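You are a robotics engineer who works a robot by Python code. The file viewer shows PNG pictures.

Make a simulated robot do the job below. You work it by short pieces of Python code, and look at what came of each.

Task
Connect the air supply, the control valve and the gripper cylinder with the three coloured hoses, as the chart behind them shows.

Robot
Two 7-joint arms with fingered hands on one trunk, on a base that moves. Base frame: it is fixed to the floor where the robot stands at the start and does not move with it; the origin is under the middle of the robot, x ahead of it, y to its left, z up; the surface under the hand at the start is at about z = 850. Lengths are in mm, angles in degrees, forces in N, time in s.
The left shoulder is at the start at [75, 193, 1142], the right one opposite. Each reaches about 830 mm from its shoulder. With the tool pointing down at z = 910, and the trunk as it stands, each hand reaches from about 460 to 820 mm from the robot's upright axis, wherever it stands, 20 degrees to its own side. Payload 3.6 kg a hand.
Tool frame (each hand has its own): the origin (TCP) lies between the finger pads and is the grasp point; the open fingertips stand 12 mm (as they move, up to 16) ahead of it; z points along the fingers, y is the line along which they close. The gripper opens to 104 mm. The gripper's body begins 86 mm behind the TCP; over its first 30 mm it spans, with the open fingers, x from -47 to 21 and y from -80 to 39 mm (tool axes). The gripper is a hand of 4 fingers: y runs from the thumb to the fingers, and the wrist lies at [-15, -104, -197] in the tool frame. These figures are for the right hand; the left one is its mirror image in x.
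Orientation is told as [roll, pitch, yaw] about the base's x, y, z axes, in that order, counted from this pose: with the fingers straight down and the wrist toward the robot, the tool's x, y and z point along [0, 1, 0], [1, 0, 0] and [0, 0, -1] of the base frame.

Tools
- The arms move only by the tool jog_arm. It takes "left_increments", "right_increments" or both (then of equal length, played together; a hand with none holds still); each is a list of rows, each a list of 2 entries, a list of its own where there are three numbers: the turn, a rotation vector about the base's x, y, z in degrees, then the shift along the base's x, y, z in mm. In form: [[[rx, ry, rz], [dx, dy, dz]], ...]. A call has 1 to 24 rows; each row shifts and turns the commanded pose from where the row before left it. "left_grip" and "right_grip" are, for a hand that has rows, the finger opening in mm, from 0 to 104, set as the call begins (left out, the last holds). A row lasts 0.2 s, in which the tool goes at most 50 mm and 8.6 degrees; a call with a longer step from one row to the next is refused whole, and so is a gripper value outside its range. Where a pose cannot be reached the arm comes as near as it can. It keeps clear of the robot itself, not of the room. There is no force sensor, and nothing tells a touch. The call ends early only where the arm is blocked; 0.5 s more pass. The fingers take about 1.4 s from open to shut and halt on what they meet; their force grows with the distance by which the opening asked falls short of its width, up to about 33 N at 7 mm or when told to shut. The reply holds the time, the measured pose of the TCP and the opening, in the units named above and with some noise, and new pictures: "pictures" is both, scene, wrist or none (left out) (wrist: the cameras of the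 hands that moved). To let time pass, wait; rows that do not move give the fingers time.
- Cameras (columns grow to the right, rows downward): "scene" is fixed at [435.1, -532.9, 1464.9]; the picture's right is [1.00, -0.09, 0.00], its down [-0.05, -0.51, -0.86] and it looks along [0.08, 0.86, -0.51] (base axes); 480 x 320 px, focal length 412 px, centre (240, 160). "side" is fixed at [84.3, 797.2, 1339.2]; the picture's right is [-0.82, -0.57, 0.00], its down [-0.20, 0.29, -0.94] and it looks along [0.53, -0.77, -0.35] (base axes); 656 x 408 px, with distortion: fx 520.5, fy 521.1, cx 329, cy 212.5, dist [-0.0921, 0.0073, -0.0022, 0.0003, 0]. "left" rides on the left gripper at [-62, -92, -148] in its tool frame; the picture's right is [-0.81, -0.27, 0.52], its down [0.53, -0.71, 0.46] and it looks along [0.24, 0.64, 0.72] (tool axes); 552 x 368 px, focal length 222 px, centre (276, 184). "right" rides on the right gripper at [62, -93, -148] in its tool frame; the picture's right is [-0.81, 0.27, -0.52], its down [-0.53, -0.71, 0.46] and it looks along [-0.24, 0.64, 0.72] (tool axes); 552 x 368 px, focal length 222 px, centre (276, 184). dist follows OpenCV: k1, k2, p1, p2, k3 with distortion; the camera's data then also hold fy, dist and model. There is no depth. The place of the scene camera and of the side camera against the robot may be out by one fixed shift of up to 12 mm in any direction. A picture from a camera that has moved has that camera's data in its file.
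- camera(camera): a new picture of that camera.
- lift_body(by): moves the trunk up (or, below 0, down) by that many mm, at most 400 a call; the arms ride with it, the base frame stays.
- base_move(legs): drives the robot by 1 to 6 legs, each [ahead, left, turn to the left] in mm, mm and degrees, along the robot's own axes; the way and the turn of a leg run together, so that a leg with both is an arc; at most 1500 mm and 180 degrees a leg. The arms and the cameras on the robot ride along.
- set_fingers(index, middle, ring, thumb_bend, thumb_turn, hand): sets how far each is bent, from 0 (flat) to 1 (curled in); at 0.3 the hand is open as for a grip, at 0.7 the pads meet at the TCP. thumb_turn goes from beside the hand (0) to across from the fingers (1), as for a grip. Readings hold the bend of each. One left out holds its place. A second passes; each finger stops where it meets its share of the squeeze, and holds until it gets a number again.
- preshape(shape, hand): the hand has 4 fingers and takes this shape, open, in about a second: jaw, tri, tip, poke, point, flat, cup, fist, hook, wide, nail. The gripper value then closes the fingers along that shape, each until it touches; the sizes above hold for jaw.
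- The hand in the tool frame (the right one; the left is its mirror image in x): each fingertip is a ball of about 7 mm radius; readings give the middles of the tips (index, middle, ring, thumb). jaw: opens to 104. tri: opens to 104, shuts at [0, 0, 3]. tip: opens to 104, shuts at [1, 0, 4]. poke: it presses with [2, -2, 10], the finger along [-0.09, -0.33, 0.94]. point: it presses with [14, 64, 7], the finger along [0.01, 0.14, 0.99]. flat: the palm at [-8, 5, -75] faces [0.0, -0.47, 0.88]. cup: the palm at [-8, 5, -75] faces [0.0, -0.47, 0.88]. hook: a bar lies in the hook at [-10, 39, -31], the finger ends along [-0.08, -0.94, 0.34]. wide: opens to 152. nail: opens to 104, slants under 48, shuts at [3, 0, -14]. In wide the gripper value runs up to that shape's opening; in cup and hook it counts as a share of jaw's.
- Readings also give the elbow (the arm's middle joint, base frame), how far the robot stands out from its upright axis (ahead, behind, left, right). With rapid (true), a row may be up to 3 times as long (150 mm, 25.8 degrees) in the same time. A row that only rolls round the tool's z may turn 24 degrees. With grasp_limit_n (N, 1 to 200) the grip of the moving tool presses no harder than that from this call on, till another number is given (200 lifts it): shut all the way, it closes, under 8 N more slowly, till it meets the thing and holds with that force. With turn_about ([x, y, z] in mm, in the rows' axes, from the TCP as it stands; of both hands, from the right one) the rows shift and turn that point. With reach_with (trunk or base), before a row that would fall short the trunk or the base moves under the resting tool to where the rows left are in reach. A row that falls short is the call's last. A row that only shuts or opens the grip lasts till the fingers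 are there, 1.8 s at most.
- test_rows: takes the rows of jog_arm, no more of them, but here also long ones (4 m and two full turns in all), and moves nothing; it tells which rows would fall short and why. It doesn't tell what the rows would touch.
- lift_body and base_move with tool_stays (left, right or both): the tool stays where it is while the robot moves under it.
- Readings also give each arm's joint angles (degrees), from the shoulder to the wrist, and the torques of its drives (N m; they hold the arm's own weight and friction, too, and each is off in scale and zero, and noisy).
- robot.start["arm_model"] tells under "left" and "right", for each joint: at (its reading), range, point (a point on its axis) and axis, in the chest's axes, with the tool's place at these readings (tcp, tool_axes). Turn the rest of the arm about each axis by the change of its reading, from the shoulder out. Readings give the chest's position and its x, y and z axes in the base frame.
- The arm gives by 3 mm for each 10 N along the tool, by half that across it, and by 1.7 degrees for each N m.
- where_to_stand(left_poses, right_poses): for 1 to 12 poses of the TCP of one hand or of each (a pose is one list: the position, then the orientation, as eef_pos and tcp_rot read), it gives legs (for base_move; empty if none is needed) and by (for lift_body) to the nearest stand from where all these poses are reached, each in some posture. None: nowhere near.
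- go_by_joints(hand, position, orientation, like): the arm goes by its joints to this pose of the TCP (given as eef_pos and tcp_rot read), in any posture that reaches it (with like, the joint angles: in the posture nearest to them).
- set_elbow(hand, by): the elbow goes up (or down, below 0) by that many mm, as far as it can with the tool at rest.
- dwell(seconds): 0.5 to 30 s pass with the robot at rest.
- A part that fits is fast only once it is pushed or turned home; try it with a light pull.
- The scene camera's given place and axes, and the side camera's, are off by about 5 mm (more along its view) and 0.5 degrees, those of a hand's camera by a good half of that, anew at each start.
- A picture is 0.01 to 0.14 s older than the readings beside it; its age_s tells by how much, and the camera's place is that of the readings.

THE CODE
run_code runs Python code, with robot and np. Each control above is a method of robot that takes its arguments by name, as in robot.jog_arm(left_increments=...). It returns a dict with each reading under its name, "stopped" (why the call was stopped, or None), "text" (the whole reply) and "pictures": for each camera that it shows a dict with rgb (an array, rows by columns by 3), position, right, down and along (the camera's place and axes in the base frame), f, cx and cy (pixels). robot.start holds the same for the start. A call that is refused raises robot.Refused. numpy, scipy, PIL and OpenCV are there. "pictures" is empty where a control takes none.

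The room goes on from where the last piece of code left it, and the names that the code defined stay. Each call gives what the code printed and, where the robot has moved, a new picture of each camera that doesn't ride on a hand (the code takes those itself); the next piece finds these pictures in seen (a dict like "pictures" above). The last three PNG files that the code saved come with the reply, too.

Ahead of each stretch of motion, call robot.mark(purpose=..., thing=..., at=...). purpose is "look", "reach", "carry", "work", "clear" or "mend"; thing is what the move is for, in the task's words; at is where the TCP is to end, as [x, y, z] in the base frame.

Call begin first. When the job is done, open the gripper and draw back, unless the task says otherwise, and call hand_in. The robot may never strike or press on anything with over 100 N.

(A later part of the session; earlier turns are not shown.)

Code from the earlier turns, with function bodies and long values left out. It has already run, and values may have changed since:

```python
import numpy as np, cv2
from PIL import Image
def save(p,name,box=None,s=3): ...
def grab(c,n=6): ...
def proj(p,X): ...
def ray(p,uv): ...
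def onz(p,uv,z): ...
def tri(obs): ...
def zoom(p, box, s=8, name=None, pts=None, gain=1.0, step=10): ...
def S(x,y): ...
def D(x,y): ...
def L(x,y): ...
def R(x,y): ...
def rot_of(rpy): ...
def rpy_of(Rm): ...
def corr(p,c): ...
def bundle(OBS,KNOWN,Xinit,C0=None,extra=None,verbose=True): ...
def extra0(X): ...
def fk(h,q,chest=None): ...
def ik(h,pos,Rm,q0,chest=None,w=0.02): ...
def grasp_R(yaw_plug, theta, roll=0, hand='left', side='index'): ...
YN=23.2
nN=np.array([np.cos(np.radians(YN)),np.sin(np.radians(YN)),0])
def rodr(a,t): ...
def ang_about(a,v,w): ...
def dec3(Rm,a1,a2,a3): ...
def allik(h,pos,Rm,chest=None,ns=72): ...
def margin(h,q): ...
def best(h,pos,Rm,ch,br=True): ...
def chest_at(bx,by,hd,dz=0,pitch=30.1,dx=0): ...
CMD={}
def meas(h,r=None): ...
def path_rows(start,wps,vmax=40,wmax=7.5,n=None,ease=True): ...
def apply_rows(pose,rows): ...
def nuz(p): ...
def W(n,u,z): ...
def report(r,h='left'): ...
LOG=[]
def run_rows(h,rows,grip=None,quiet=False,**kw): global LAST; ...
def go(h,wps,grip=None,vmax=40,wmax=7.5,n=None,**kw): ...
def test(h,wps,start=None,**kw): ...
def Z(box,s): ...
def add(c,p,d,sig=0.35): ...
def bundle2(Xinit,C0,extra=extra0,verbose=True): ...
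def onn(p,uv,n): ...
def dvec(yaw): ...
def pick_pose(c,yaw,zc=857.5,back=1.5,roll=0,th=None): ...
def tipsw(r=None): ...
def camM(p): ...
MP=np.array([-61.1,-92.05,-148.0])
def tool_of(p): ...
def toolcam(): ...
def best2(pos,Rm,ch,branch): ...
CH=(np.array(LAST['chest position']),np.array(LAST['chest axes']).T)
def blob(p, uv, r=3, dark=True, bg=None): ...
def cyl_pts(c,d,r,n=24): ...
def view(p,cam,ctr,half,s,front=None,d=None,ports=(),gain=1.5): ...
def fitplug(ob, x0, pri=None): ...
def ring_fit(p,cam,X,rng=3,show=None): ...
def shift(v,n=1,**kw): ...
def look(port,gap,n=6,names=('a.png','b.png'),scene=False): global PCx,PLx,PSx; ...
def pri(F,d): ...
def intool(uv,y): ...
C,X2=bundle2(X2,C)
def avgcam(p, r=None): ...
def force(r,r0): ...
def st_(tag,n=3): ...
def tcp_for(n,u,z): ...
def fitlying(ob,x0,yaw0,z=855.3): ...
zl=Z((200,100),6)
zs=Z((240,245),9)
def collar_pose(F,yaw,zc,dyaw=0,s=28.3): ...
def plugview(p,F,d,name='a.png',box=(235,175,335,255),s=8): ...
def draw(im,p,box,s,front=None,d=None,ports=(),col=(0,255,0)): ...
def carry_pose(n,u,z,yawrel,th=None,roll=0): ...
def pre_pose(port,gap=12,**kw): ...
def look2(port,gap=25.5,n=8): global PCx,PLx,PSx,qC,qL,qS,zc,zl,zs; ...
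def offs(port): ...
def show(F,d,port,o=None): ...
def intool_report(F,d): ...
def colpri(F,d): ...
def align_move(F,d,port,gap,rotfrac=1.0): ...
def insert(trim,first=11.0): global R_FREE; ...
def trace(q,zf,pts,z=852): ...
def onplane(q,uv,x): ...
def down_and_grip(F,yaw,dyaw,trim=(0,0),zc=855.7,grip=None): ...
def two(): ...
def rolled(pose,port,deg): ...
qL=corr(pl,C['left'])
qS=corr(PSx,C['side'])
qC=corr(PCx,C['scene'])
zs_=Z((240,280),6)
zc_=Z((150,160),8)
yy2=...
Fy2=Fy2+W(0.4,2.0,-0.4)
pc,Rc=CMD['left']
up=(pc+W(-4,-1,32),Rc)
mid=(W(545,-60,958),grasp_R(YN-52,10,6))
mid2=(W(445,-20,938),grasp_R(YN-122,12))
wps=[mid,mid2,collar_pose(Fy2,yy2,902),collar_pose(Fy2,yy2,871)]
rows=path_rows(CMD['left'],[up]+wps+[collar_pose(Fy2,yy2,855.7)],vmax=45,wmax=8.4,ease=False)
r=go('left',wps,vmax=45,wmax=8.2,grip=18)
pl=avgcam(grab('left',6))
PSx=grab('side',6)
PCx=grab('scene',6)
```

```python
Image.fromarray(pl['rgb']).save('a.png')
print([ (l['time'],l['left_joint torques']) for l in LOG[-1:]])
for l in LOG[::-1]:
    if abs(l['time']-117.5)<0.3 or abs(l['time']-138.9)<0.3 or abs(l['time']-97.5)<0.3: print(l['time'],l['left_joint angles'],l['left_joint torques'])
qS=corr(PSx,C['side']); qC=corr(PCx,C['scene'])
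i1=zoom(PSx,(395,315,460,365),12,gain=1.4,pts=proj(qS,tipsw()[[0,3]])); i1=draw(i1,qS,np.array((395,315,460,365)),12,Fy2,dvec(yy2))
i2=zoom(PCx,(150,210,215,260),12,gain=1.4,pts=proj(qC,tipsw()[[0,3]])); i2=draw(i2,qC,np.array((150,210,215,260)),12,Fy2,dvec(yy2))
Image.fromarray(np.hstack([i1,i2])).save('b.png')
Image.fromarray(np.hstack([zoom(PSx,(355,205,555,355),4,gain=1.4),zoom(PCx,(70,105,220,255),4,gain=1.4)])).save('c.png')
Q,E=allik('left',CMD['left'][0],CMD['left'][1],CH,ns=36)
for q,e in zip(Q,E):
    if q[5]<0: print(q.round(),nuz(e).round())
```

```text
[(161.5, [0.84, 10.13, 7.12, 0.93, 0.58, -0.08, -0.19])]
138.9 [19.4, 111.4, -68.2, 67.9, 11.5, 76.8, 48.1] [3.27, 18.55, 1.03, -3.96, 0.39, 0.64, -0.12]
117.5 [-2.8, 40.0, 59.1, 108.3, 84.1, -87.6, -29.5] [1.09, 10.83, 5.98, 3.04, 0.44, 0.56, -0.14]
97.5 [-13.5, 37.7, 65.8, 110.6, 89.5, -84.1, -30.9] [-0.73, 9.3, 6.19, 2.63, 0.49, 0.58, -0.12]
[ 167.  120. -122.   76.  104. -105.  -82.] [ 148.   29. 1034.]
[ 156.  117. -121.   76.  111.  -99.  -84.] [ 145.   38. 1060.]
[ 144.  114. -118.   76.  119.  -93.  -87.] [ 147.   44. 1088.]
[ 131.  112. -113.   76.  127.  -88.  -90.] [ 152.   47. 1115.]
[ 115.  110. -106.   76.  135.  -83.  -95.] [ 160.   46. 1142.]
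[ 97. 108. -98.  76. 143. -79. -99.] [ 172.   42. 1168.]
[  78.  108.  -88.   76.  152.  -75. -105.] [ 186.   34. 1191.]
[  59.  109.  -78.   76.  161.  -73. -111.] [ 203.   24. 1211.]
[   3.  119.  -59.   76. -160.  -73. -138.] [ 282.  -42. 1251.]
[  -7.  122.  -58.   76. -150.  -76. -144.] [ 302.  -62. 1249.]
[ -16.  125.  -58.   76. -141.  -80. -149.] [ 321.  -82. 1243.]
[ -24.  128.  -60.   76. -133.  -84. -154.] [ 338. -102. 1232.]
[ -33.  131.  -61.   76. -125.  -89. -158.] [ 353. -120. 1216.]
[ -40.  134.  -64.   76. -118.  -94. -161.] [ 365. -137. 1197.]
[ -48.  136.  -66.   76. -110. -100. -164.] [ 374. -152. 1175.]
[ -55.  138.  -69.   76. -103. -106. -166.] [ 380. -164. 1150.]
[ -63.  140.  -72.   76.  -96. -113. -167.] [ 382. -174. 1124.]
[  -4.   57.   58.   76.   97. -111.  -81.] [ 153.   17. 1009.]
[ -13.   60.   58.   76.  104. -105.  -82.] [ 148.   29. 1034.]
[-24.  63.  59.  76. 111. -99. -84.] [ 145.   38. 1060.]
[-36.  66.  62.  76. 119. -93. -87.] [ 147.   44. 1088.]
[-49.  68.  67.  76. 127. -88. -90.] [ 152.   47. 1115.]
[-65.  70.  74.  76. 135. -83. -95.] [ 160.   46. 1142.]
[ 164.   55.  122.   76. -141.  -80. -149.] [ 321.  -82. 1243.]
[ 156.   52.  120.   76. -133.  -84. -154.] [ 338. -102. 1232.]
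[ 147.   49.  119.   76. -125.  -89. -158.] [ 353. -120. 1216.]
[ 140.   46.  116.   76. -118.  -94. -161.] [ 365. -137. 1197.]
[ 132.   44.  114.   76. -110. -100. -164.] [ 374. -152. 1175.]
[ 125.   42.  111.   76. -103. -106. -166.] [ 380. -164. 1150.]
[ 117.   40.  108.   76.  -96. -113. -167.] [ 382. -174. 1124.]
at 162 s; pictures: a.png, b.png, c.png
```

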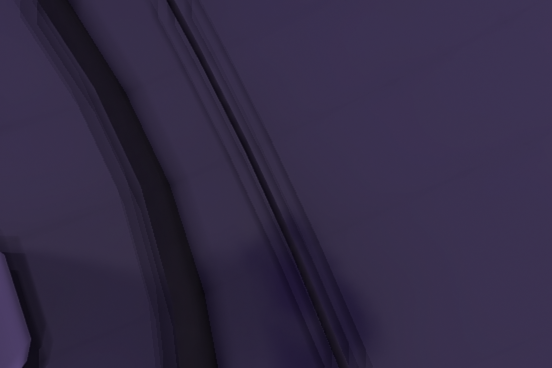

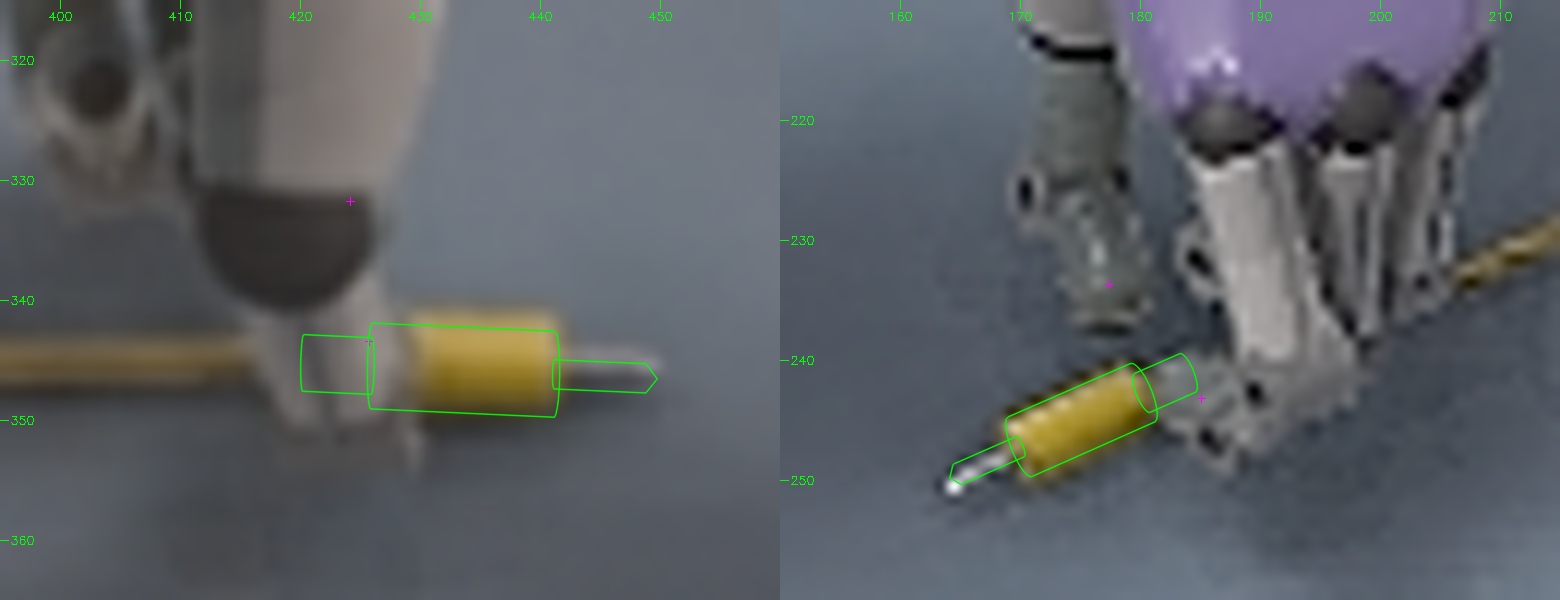

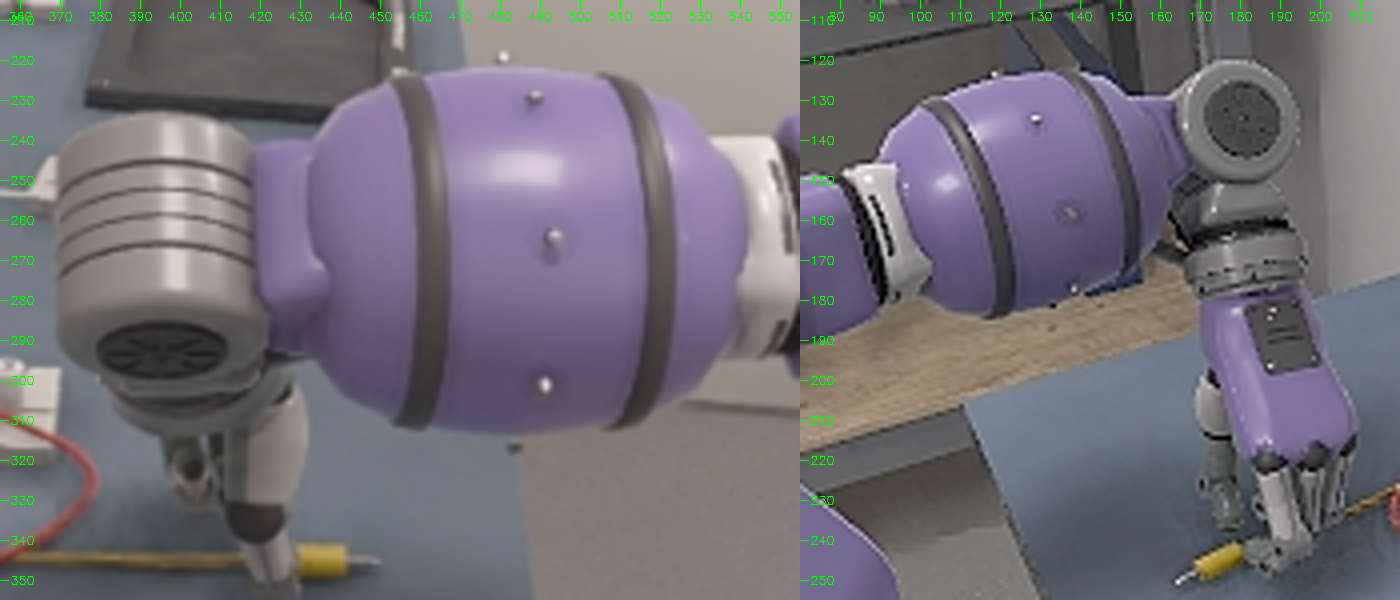

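```python
a0,a1=down_and_grip(Fy2,yy2,0,trim=(-1.0,0.2),zc=856.6)
PSx=grab('side',4); PCx=grab('scene',4)
i1=np.hstack([zoom(PSx,(395,315,460,365),10,gain=1.4),zoom(PCx,(150,210,215,260),10,gain=1.4)])
Image.fromarray(i1).save('a.png')
```

```text
down [array([385. , -24. , 856.9]), array([381.3,   8.8, 856.8])] [-2.9, 16.3, -14.2] [-3.1, -16.7, -14.1] err [-1.4  0.5  0.7] F [ 0.6 -0.7 -4.6]
shut 9.4 [-3.6, 9.6, -13.3] [-3.3, -12.3, -15.9]
at 163 s; pictures: scene, side, a.png
```

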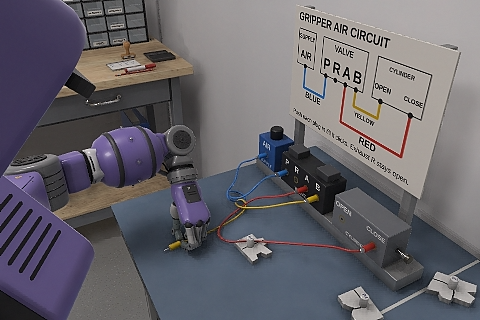

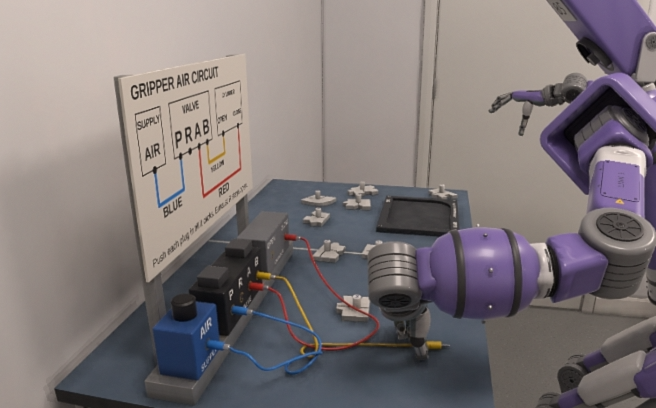

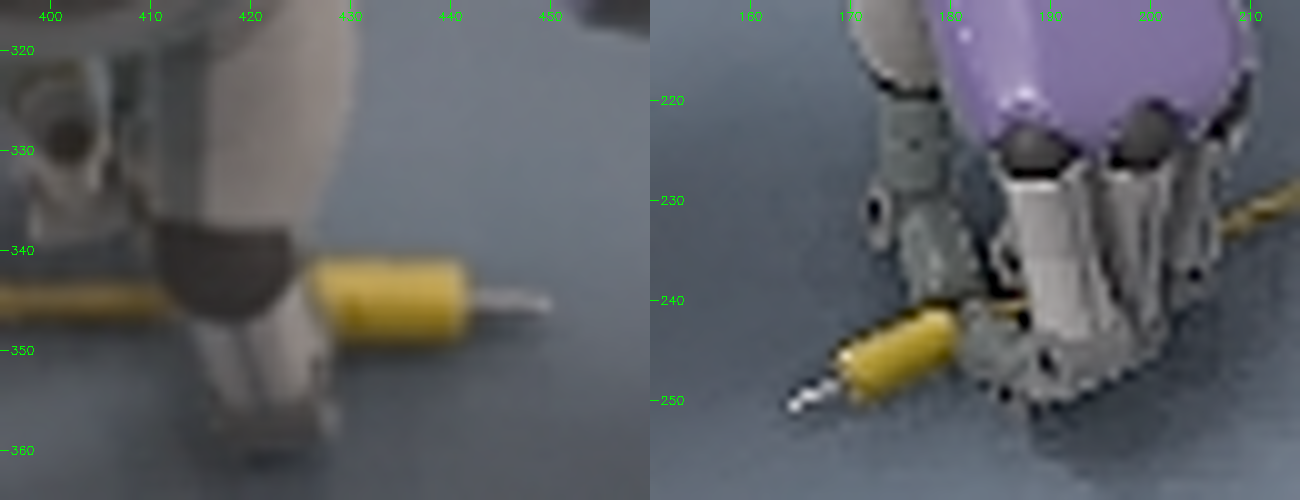

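```python
preO=carry_pose(626,-163.2,913.5,5,th=9,roll=6)
robot.mark(purpose='carry',thing='yellow hose, second plug to port OPEN',at=preO[0].tolist())
r=shift([[0,0,5],[0,0,8],[1,3,9]],grip=0,grasp_limit_n=12)
PSx=grab('side',4); PCx=grab('scene',4)
i1=np.hstack([zoom(PSx,(395,305,460,355),10,gain=1.4),zoom(PCx,(150,205,215,255),10,gain=1.4)])
Image.fromarray(i1).save('a.png')
wO1=[carry_pose(390,22,905,-168),carry_pose(408,42,945,-145),carry_pose(450,20,982,-105)]
wO2=[carry_pose(515,-60,980,-55),carry_pose(572,-135,948,-8,th=10,roll=4),carry_pose(600,-162,921,5,th=9,roll=6),preO]
rows=path_rows(CMD['left'],wO1+wO2,vmax=48,wmax=8.4,ease=False); print(len(rows))
print(robot.test_rows(left_increments=rows[:24])['text'])
```

```text
t 164.4 stop None nuz [384.3  -4.7 863.1] err(nuz) [-1.2  0.7 -0.6] roterr [-0.2  0.1 -0.1] gap 3.4
  q [-22.1, 63.0, 59.5, 75.0, 110.6, -100.9, -84.3] elbow [ 148.4   35.4 1061.3] tips [[-3.7, 6.7, -13.3], [9.0, -2.9, -54.8], [24.5, -6.3, -62.9], [-3.0, -11.3, -15.7]] bend [0.75, 0.98, 1.0, 0.5, 1.0]
23
every row is in reach
left fingertips at the last pose, as now bent (base frame): [[635.0, 105.0, 916.0], [625.0, 84.0, 953.0], [611.0, 72.0, 959.0], [642.0, 88.0, 916.0]]
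at 164 s; pictures: scene, side, a.png
```

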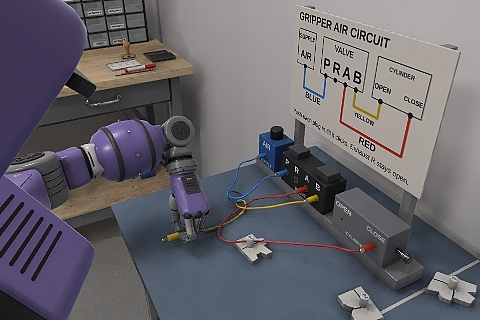

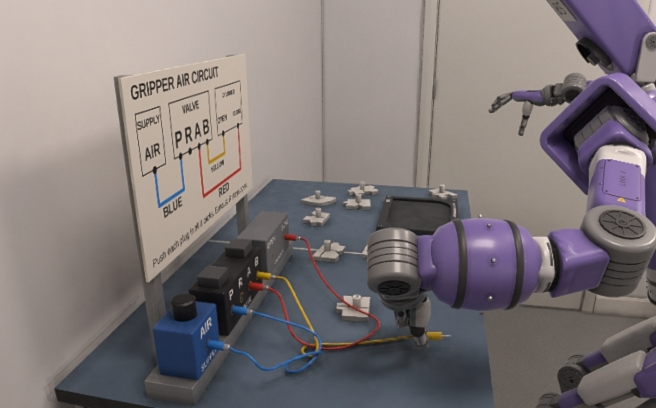

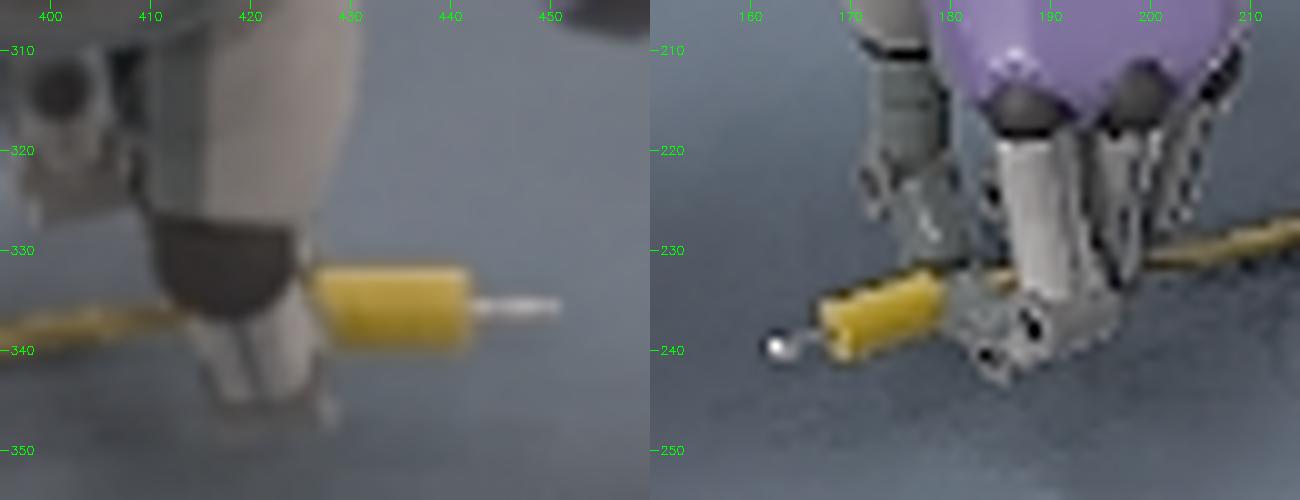

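```python
r=go('left',wO1,vmax=30,wmax=7.5)
a2=grab('left',4); PSx=grab('side',4); PCx=grab('scene',4)
Image.fromarray(a2['rgb']).resize((1104,736),Image.BICUBIC).save('a.png')
zoom(PSx,(230,250,440,390),6,'b.png',gain=1.3); zoom(PCx,(165,130,330,275),6,'c.png',gain=1.3)
```

```text
t 167.0 stop None nuz [451.6  20.7 968.6] err(nuz) [-0.8  0.6 -1.5] roterr [ 0.  -0.2 -0.2] gap 2.6
  q [-28.6, 54.8, 85.6, 92.3, 94.6, -79.8, -15.2] elbow [ 100.1   44.  1059.3] tips [[-4.1, 7.4, -12.6], [9.2, -3.5, -57.8], [25.1, -4.8, -65.4], [-2.2, -10.7, -14.7]] bend [0.75, 1.0, 1.0, 0.5, 1.0]
at 167 s; pictures: scene, side, a.png, b.png, c.png
```

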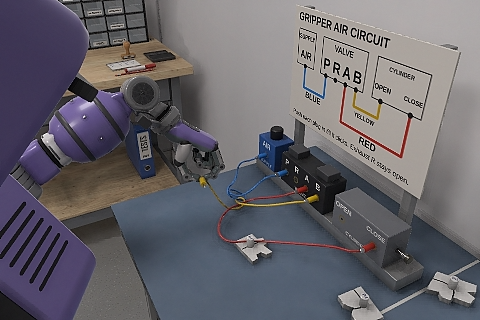

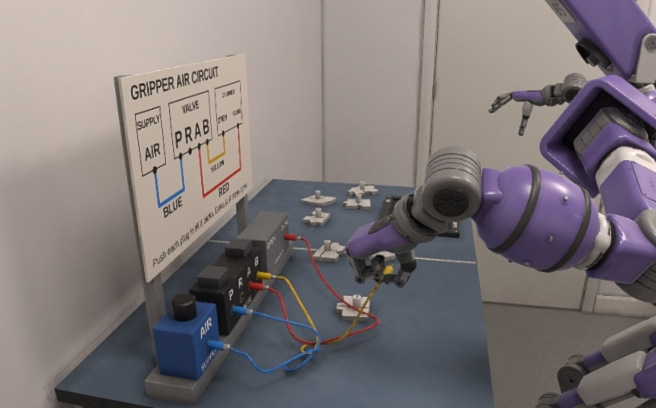

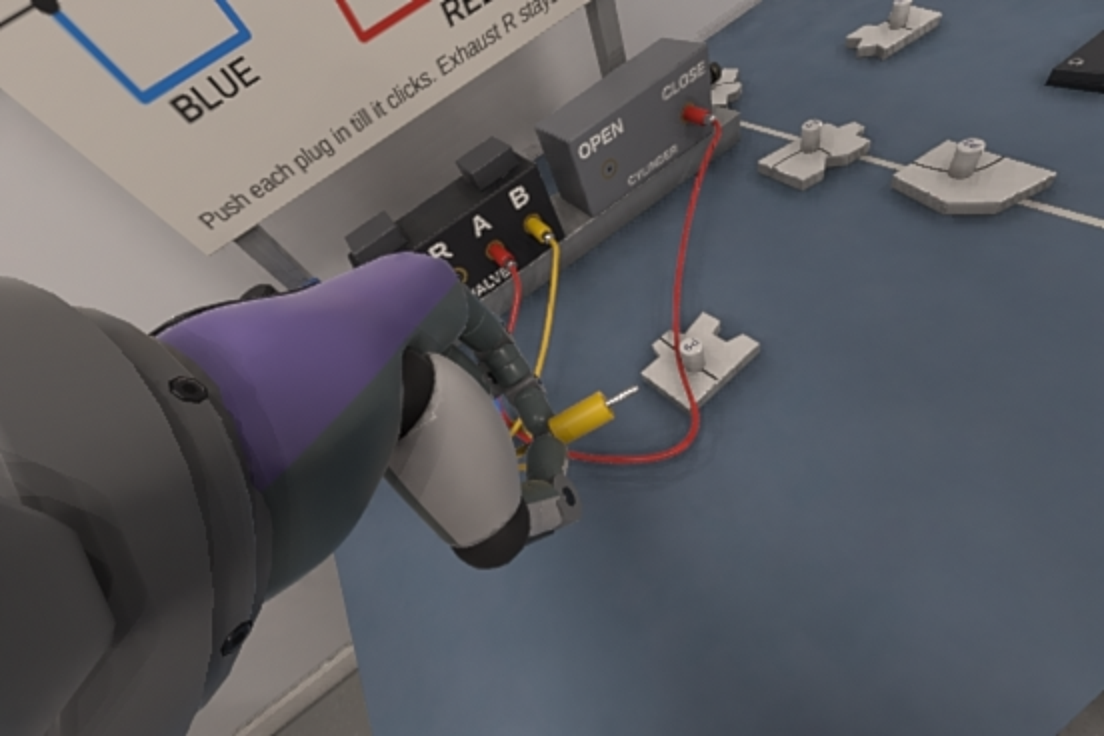

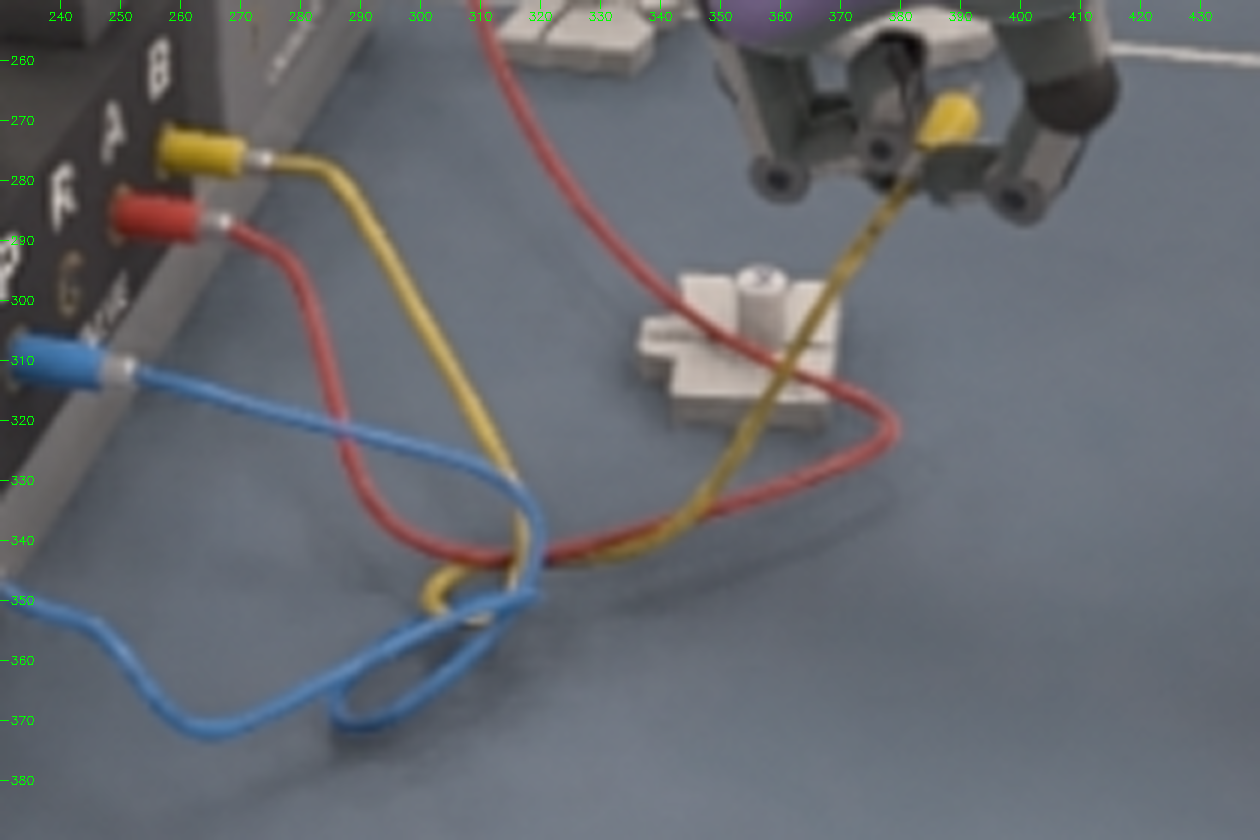

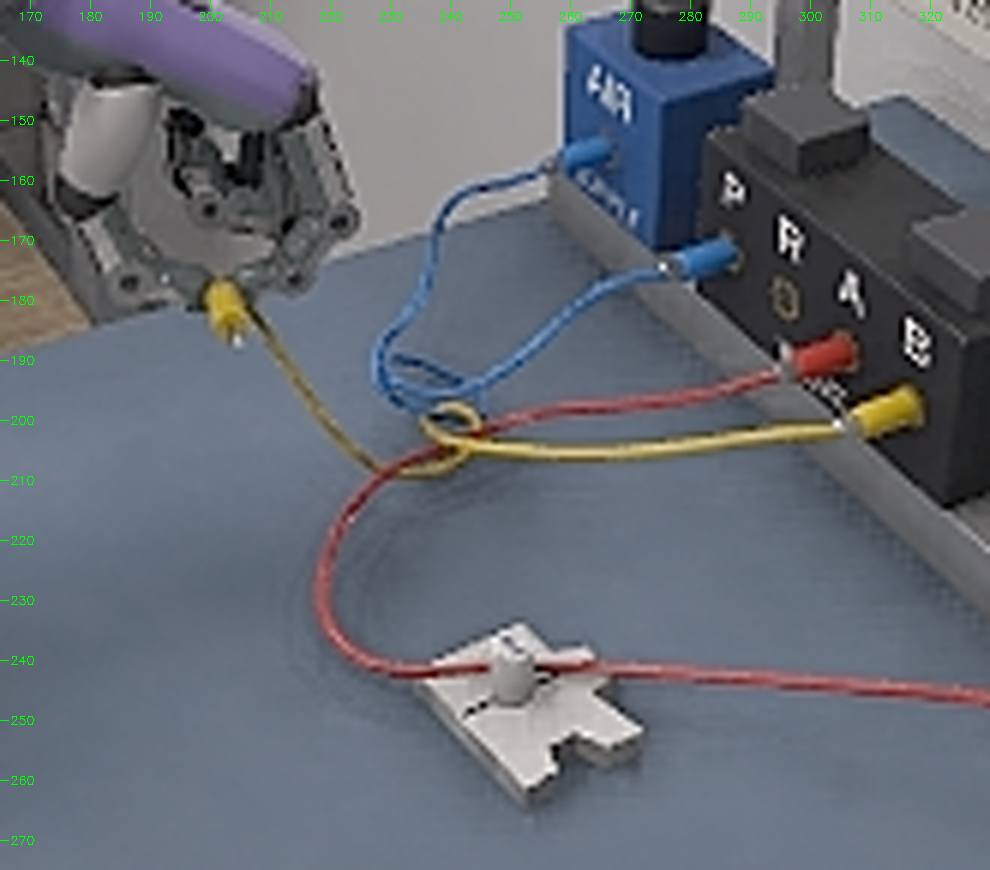

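```python
wO2=[carry_pose(512,-50,982,-58),carry_pose(568,-122,950,-10,th=10,roll=4),carry_pose(598,-155,925,4,th=9,roll=6)]
test('left',wO2+[preO])
r=go('left',wO2,vmax=28,wmax=7.5)
a2=grab('left',4); PSx=grab('side',4); PCx=grab('scene',4)
Image.fromarray(a2['rgb']).resize((1104,736),Image.BICUBIC).save('a.png')
zoom(PSx,(210,230,420,390),6,'b.png',gain=1.3); zoom(PCx,(195,140,390,285),6,'c.png',gain=1.3)
```

```text
17 rows: every row is in reach
left fingertips at the last pose, as now bent (base frame): [[635.0, 105.0, 915.0], [624.0, 83.0, 957.0], [611.0, 73.0, 961.0], [642.0, 89.0, 915.0]]
t 170.6 stop None nuz [ 595.1 -151.5  912. ] err(nuz) [-1.3  0.1 -1.4] roterr [ 0.4  0.1 -0.1] gap 0.1
  q [-44.5, 115.3, 58.9, 85.4, 65.2, -103.5, 144.3] elbow [ 349.   -97.3 1168.3] tips [[-3.2, 6.4, -13.3], [9.4, -3.4, -58.2], [25.6, -4.0, -65.9], [-1.8, -9.7, -15.7]] bend [0.75, 1.0, 1.0, 0.5, 1.0]
at 171 s; pictures: scene, side, a.png, b.png, c.png
```

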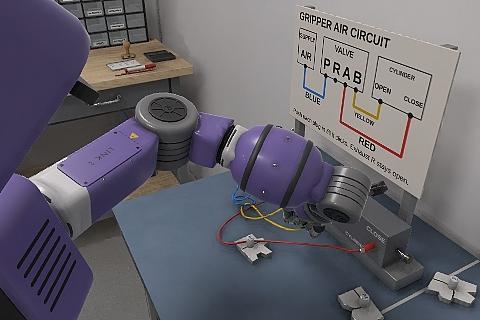

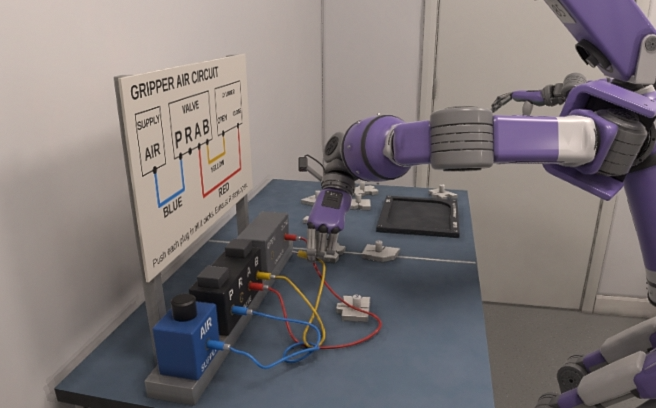

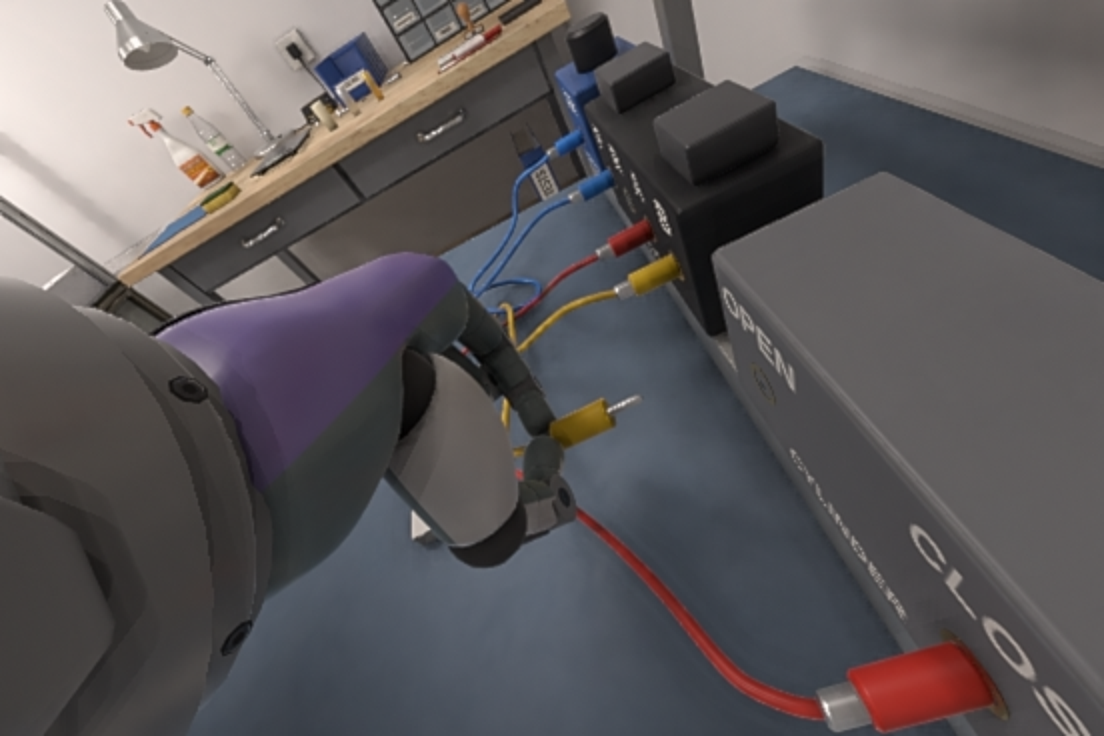

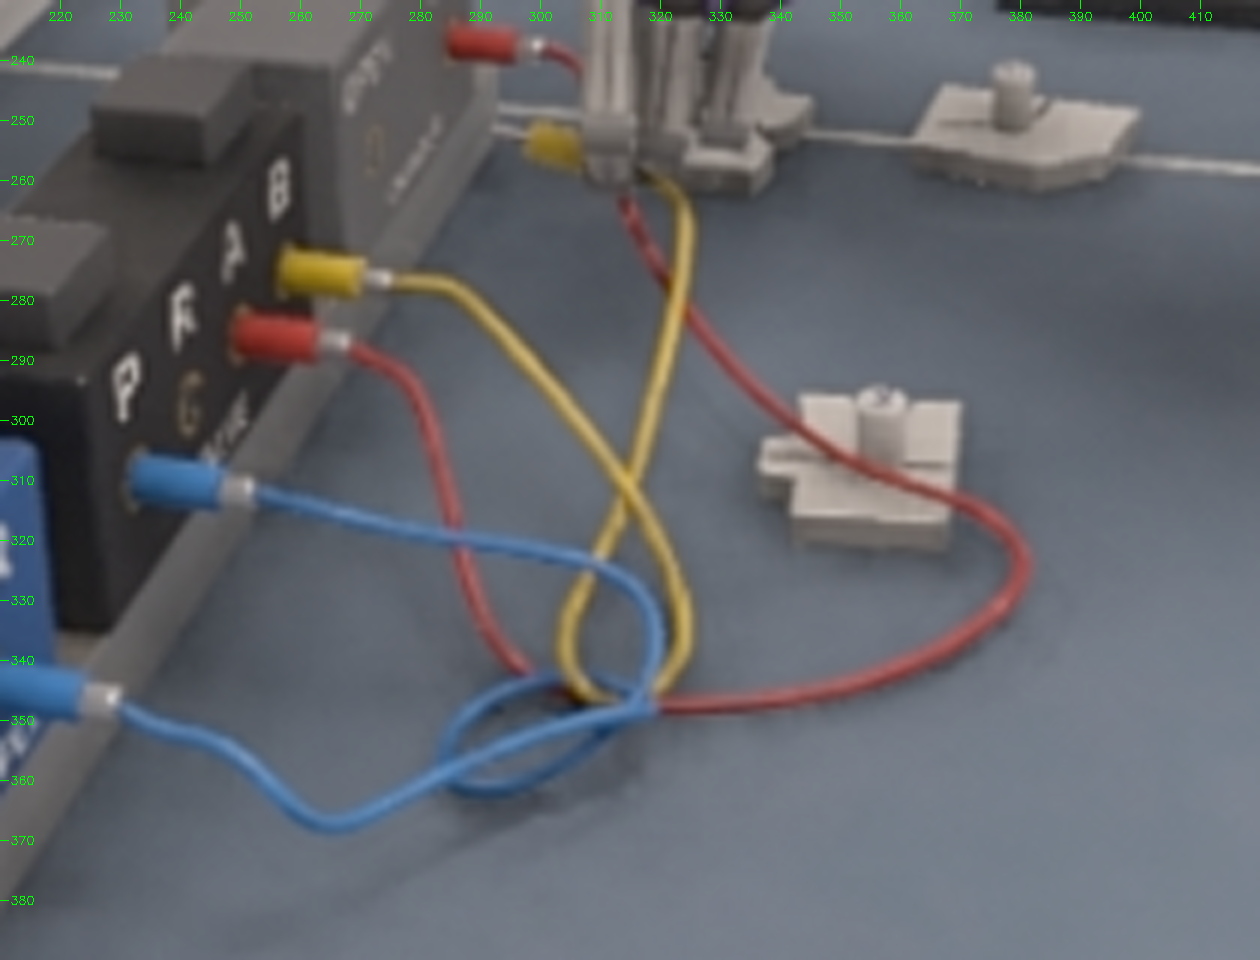

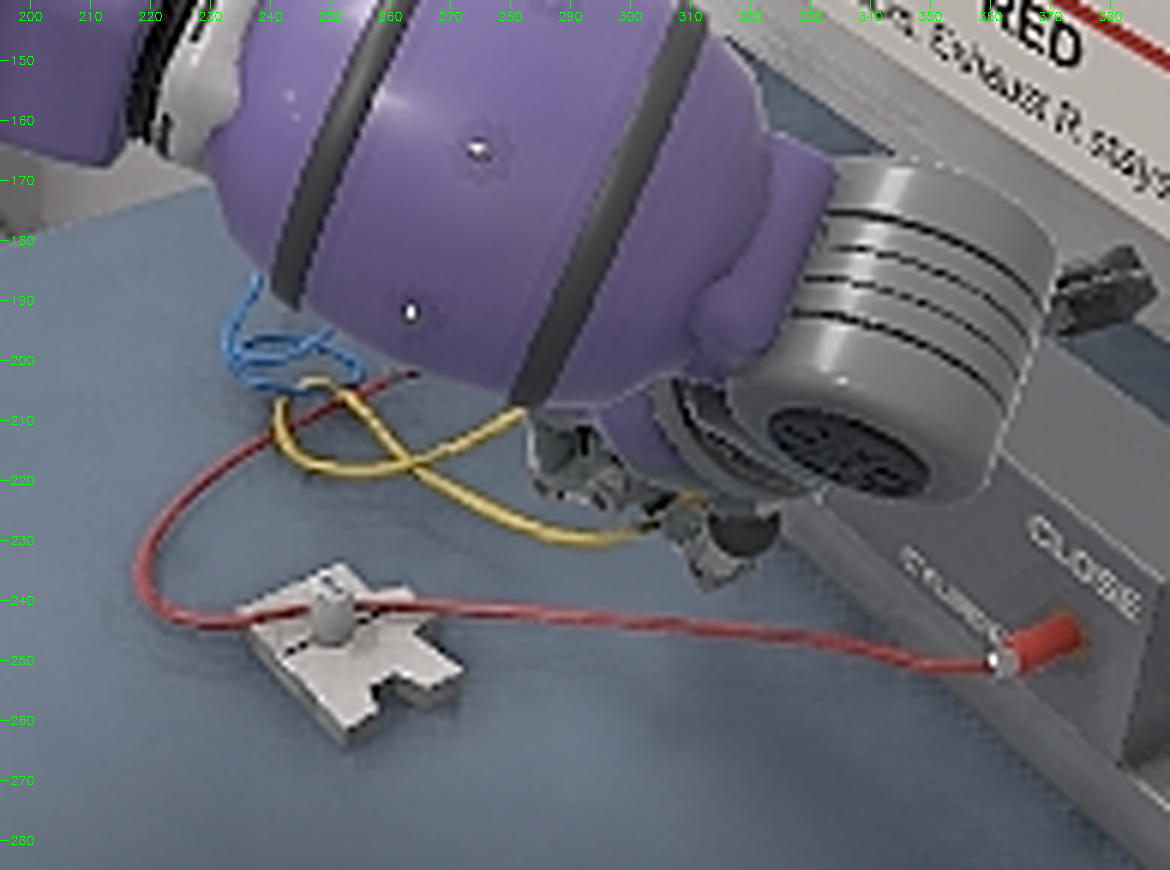

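```python
r=go('left',[carry_pose(612,-162,916,5,th=9,roll=6),preO],n=4)
look2('OPEN')
```

```text
t 172.0 stop None nuz [ 623.7 -159.1  900.6] err(nuz) [-0.7  0.8 -1.3] roterr [ 0.4  0.1 -0.4] gap 0.0
  q [-47.9, 121.6, 57.7, 74.5, 67.8, -98.9, 141.9] elbow [ 365.4 -128.5 1171.4] tips [[-3.2, 6.4, -13.3], [8.7, -2.6, -58.1], [25.3, -3.7, -64.7], [-1.8, -9.7, -15.7]] bend [0.75, 1.0, 1.0, 0.5, 1.0]
pose cam [ 626.4 -159.   901.2] reply [ 623.7 -159.1  900.6] cmd [ 624.3 -159.8  901.9]
at 172 s; pictures: scene, side, a.png, b.png, c.png
```

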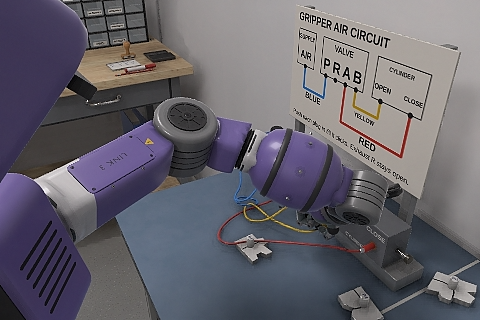

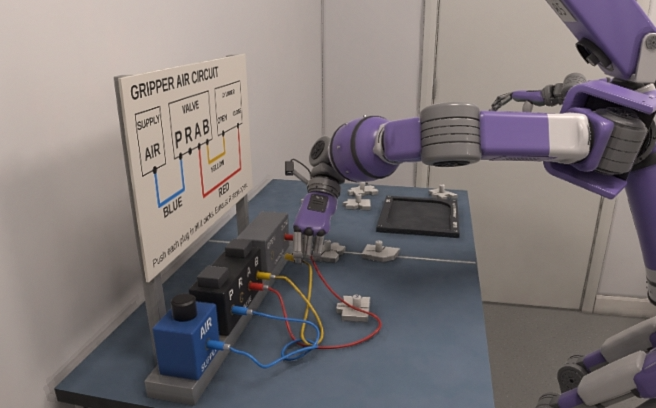

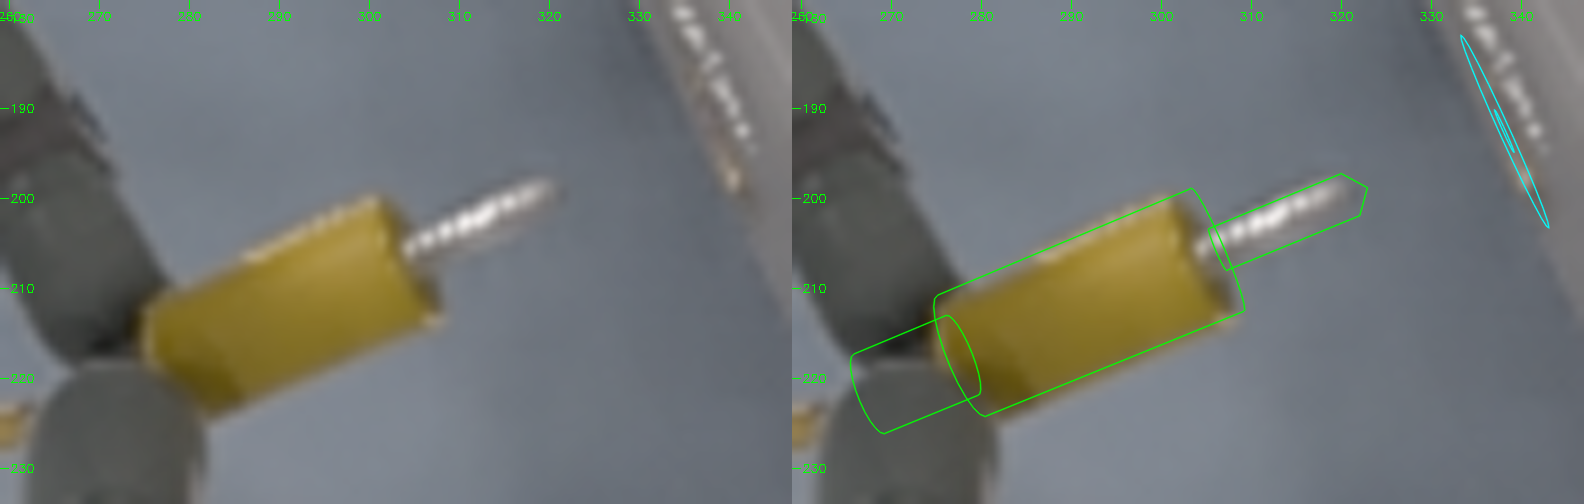

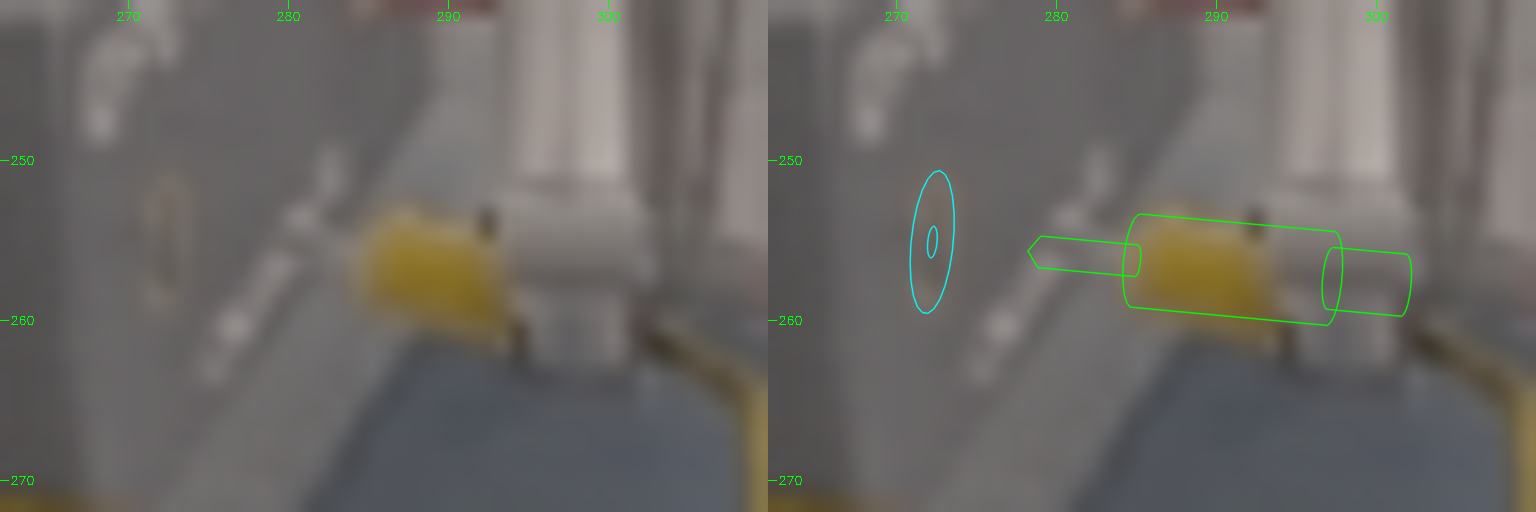

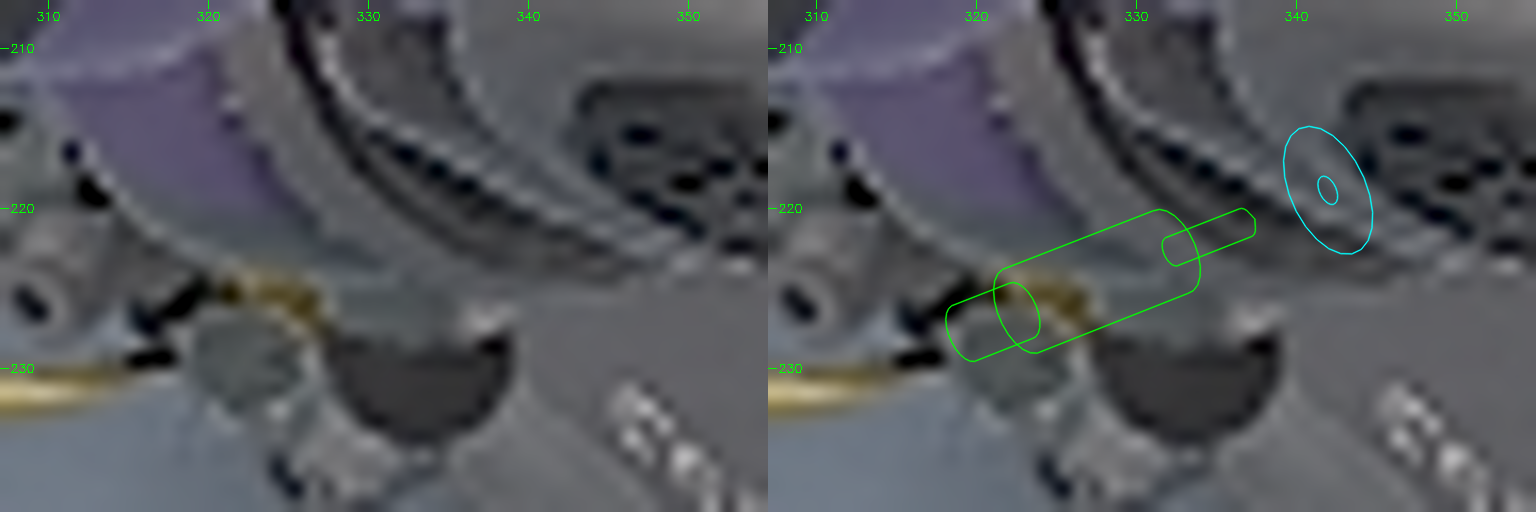

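```python
oL=ring_fit(PLx,'left',X2['OPEN'],rng=3)[1]; oS=ring_fit(PSx,'side',X2['OPEN'],rng=1.5)[1]; print(oL,oS)
ob=[(qL,13.5,zl(565,187)-oL,.4),(qL,0,zl(415,258)-oL,.4),(qL,-24,zl(172,370)-oL,.6),
    (qS,0,zs(370,258)-oS,(.7,.4)),(qS,-13,zs(470,279)-oS,(3,.4)),(qS,-35,zs(655,335)-oS,(3,1.2))]
F,d=fitplug(ob,X2['OPEN']-25*nN,colpri); print('tip',nuz(F+13.5*d),'port',nuz(X2['OPEN']),'collar in tool',(CMD['left'][1].T@(F-28.5*d-CMD['left'][0])).round(1))
show(F,d,'OPEN')
pa,Ra=align_move(F,d,X2['OPEN'],4.5)
test('left',[(pa,Ra),(pa+W(26,-4,0),Ra)],vmax=8)
zt=nuz(Ra[:,2]*100); print('tool z',zt,'tool x',nuz(Ra[:,0]*100))
for nm,v in [('thenar',[-24,-60,-80]),('cam',MP),('idxPIP',[-12,45,-36]),('knuckle',[-24,40,-75])]: print(nm,nuz(pa+W(21,0,0)+Ra@np.array(v)))
```

```text
[-0.6 -2.8] [0.2 0.1]
front [ 654.  -165.7  912.9] yaw,pitch [-2.8  6.5] sd [0.3 0.4 0.5 1.4 1.8] res [-0.4  0.6  0.4 -0.8 -0.  -1.   1.5 -0.   0.4  0.3  0.2 -0.8 -0.1  0.3
 -2.   1.6]
tip [ 667.4 -166.4  914.4] port [ 680.6 -163.2  913.4] collar in tool [-2.2 -3.8 -7.9]
6 rows: every row is in reach
left fingertips at the last pose, as now bent (base frame): [[668.0, 115.0, 919.0], [663.0, 95.0, 962.0], [649.0, 86.0, 968.0], [675.0, 100.0, 919.0]]
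tool z [  2.9  12.1 -99.2] tool x [-99.2 -11.7  -4.3]
thenar [ 681.5 -224.7  979.3]
cam [ 720.3 -260.2 1044.7]
idxPIP [ 658.1 -117.3  947.4]
knuckle [ 669.5 -125.6  986. ]
at 172 s; pictures: scene, side, a.png, b.png, c.png
```

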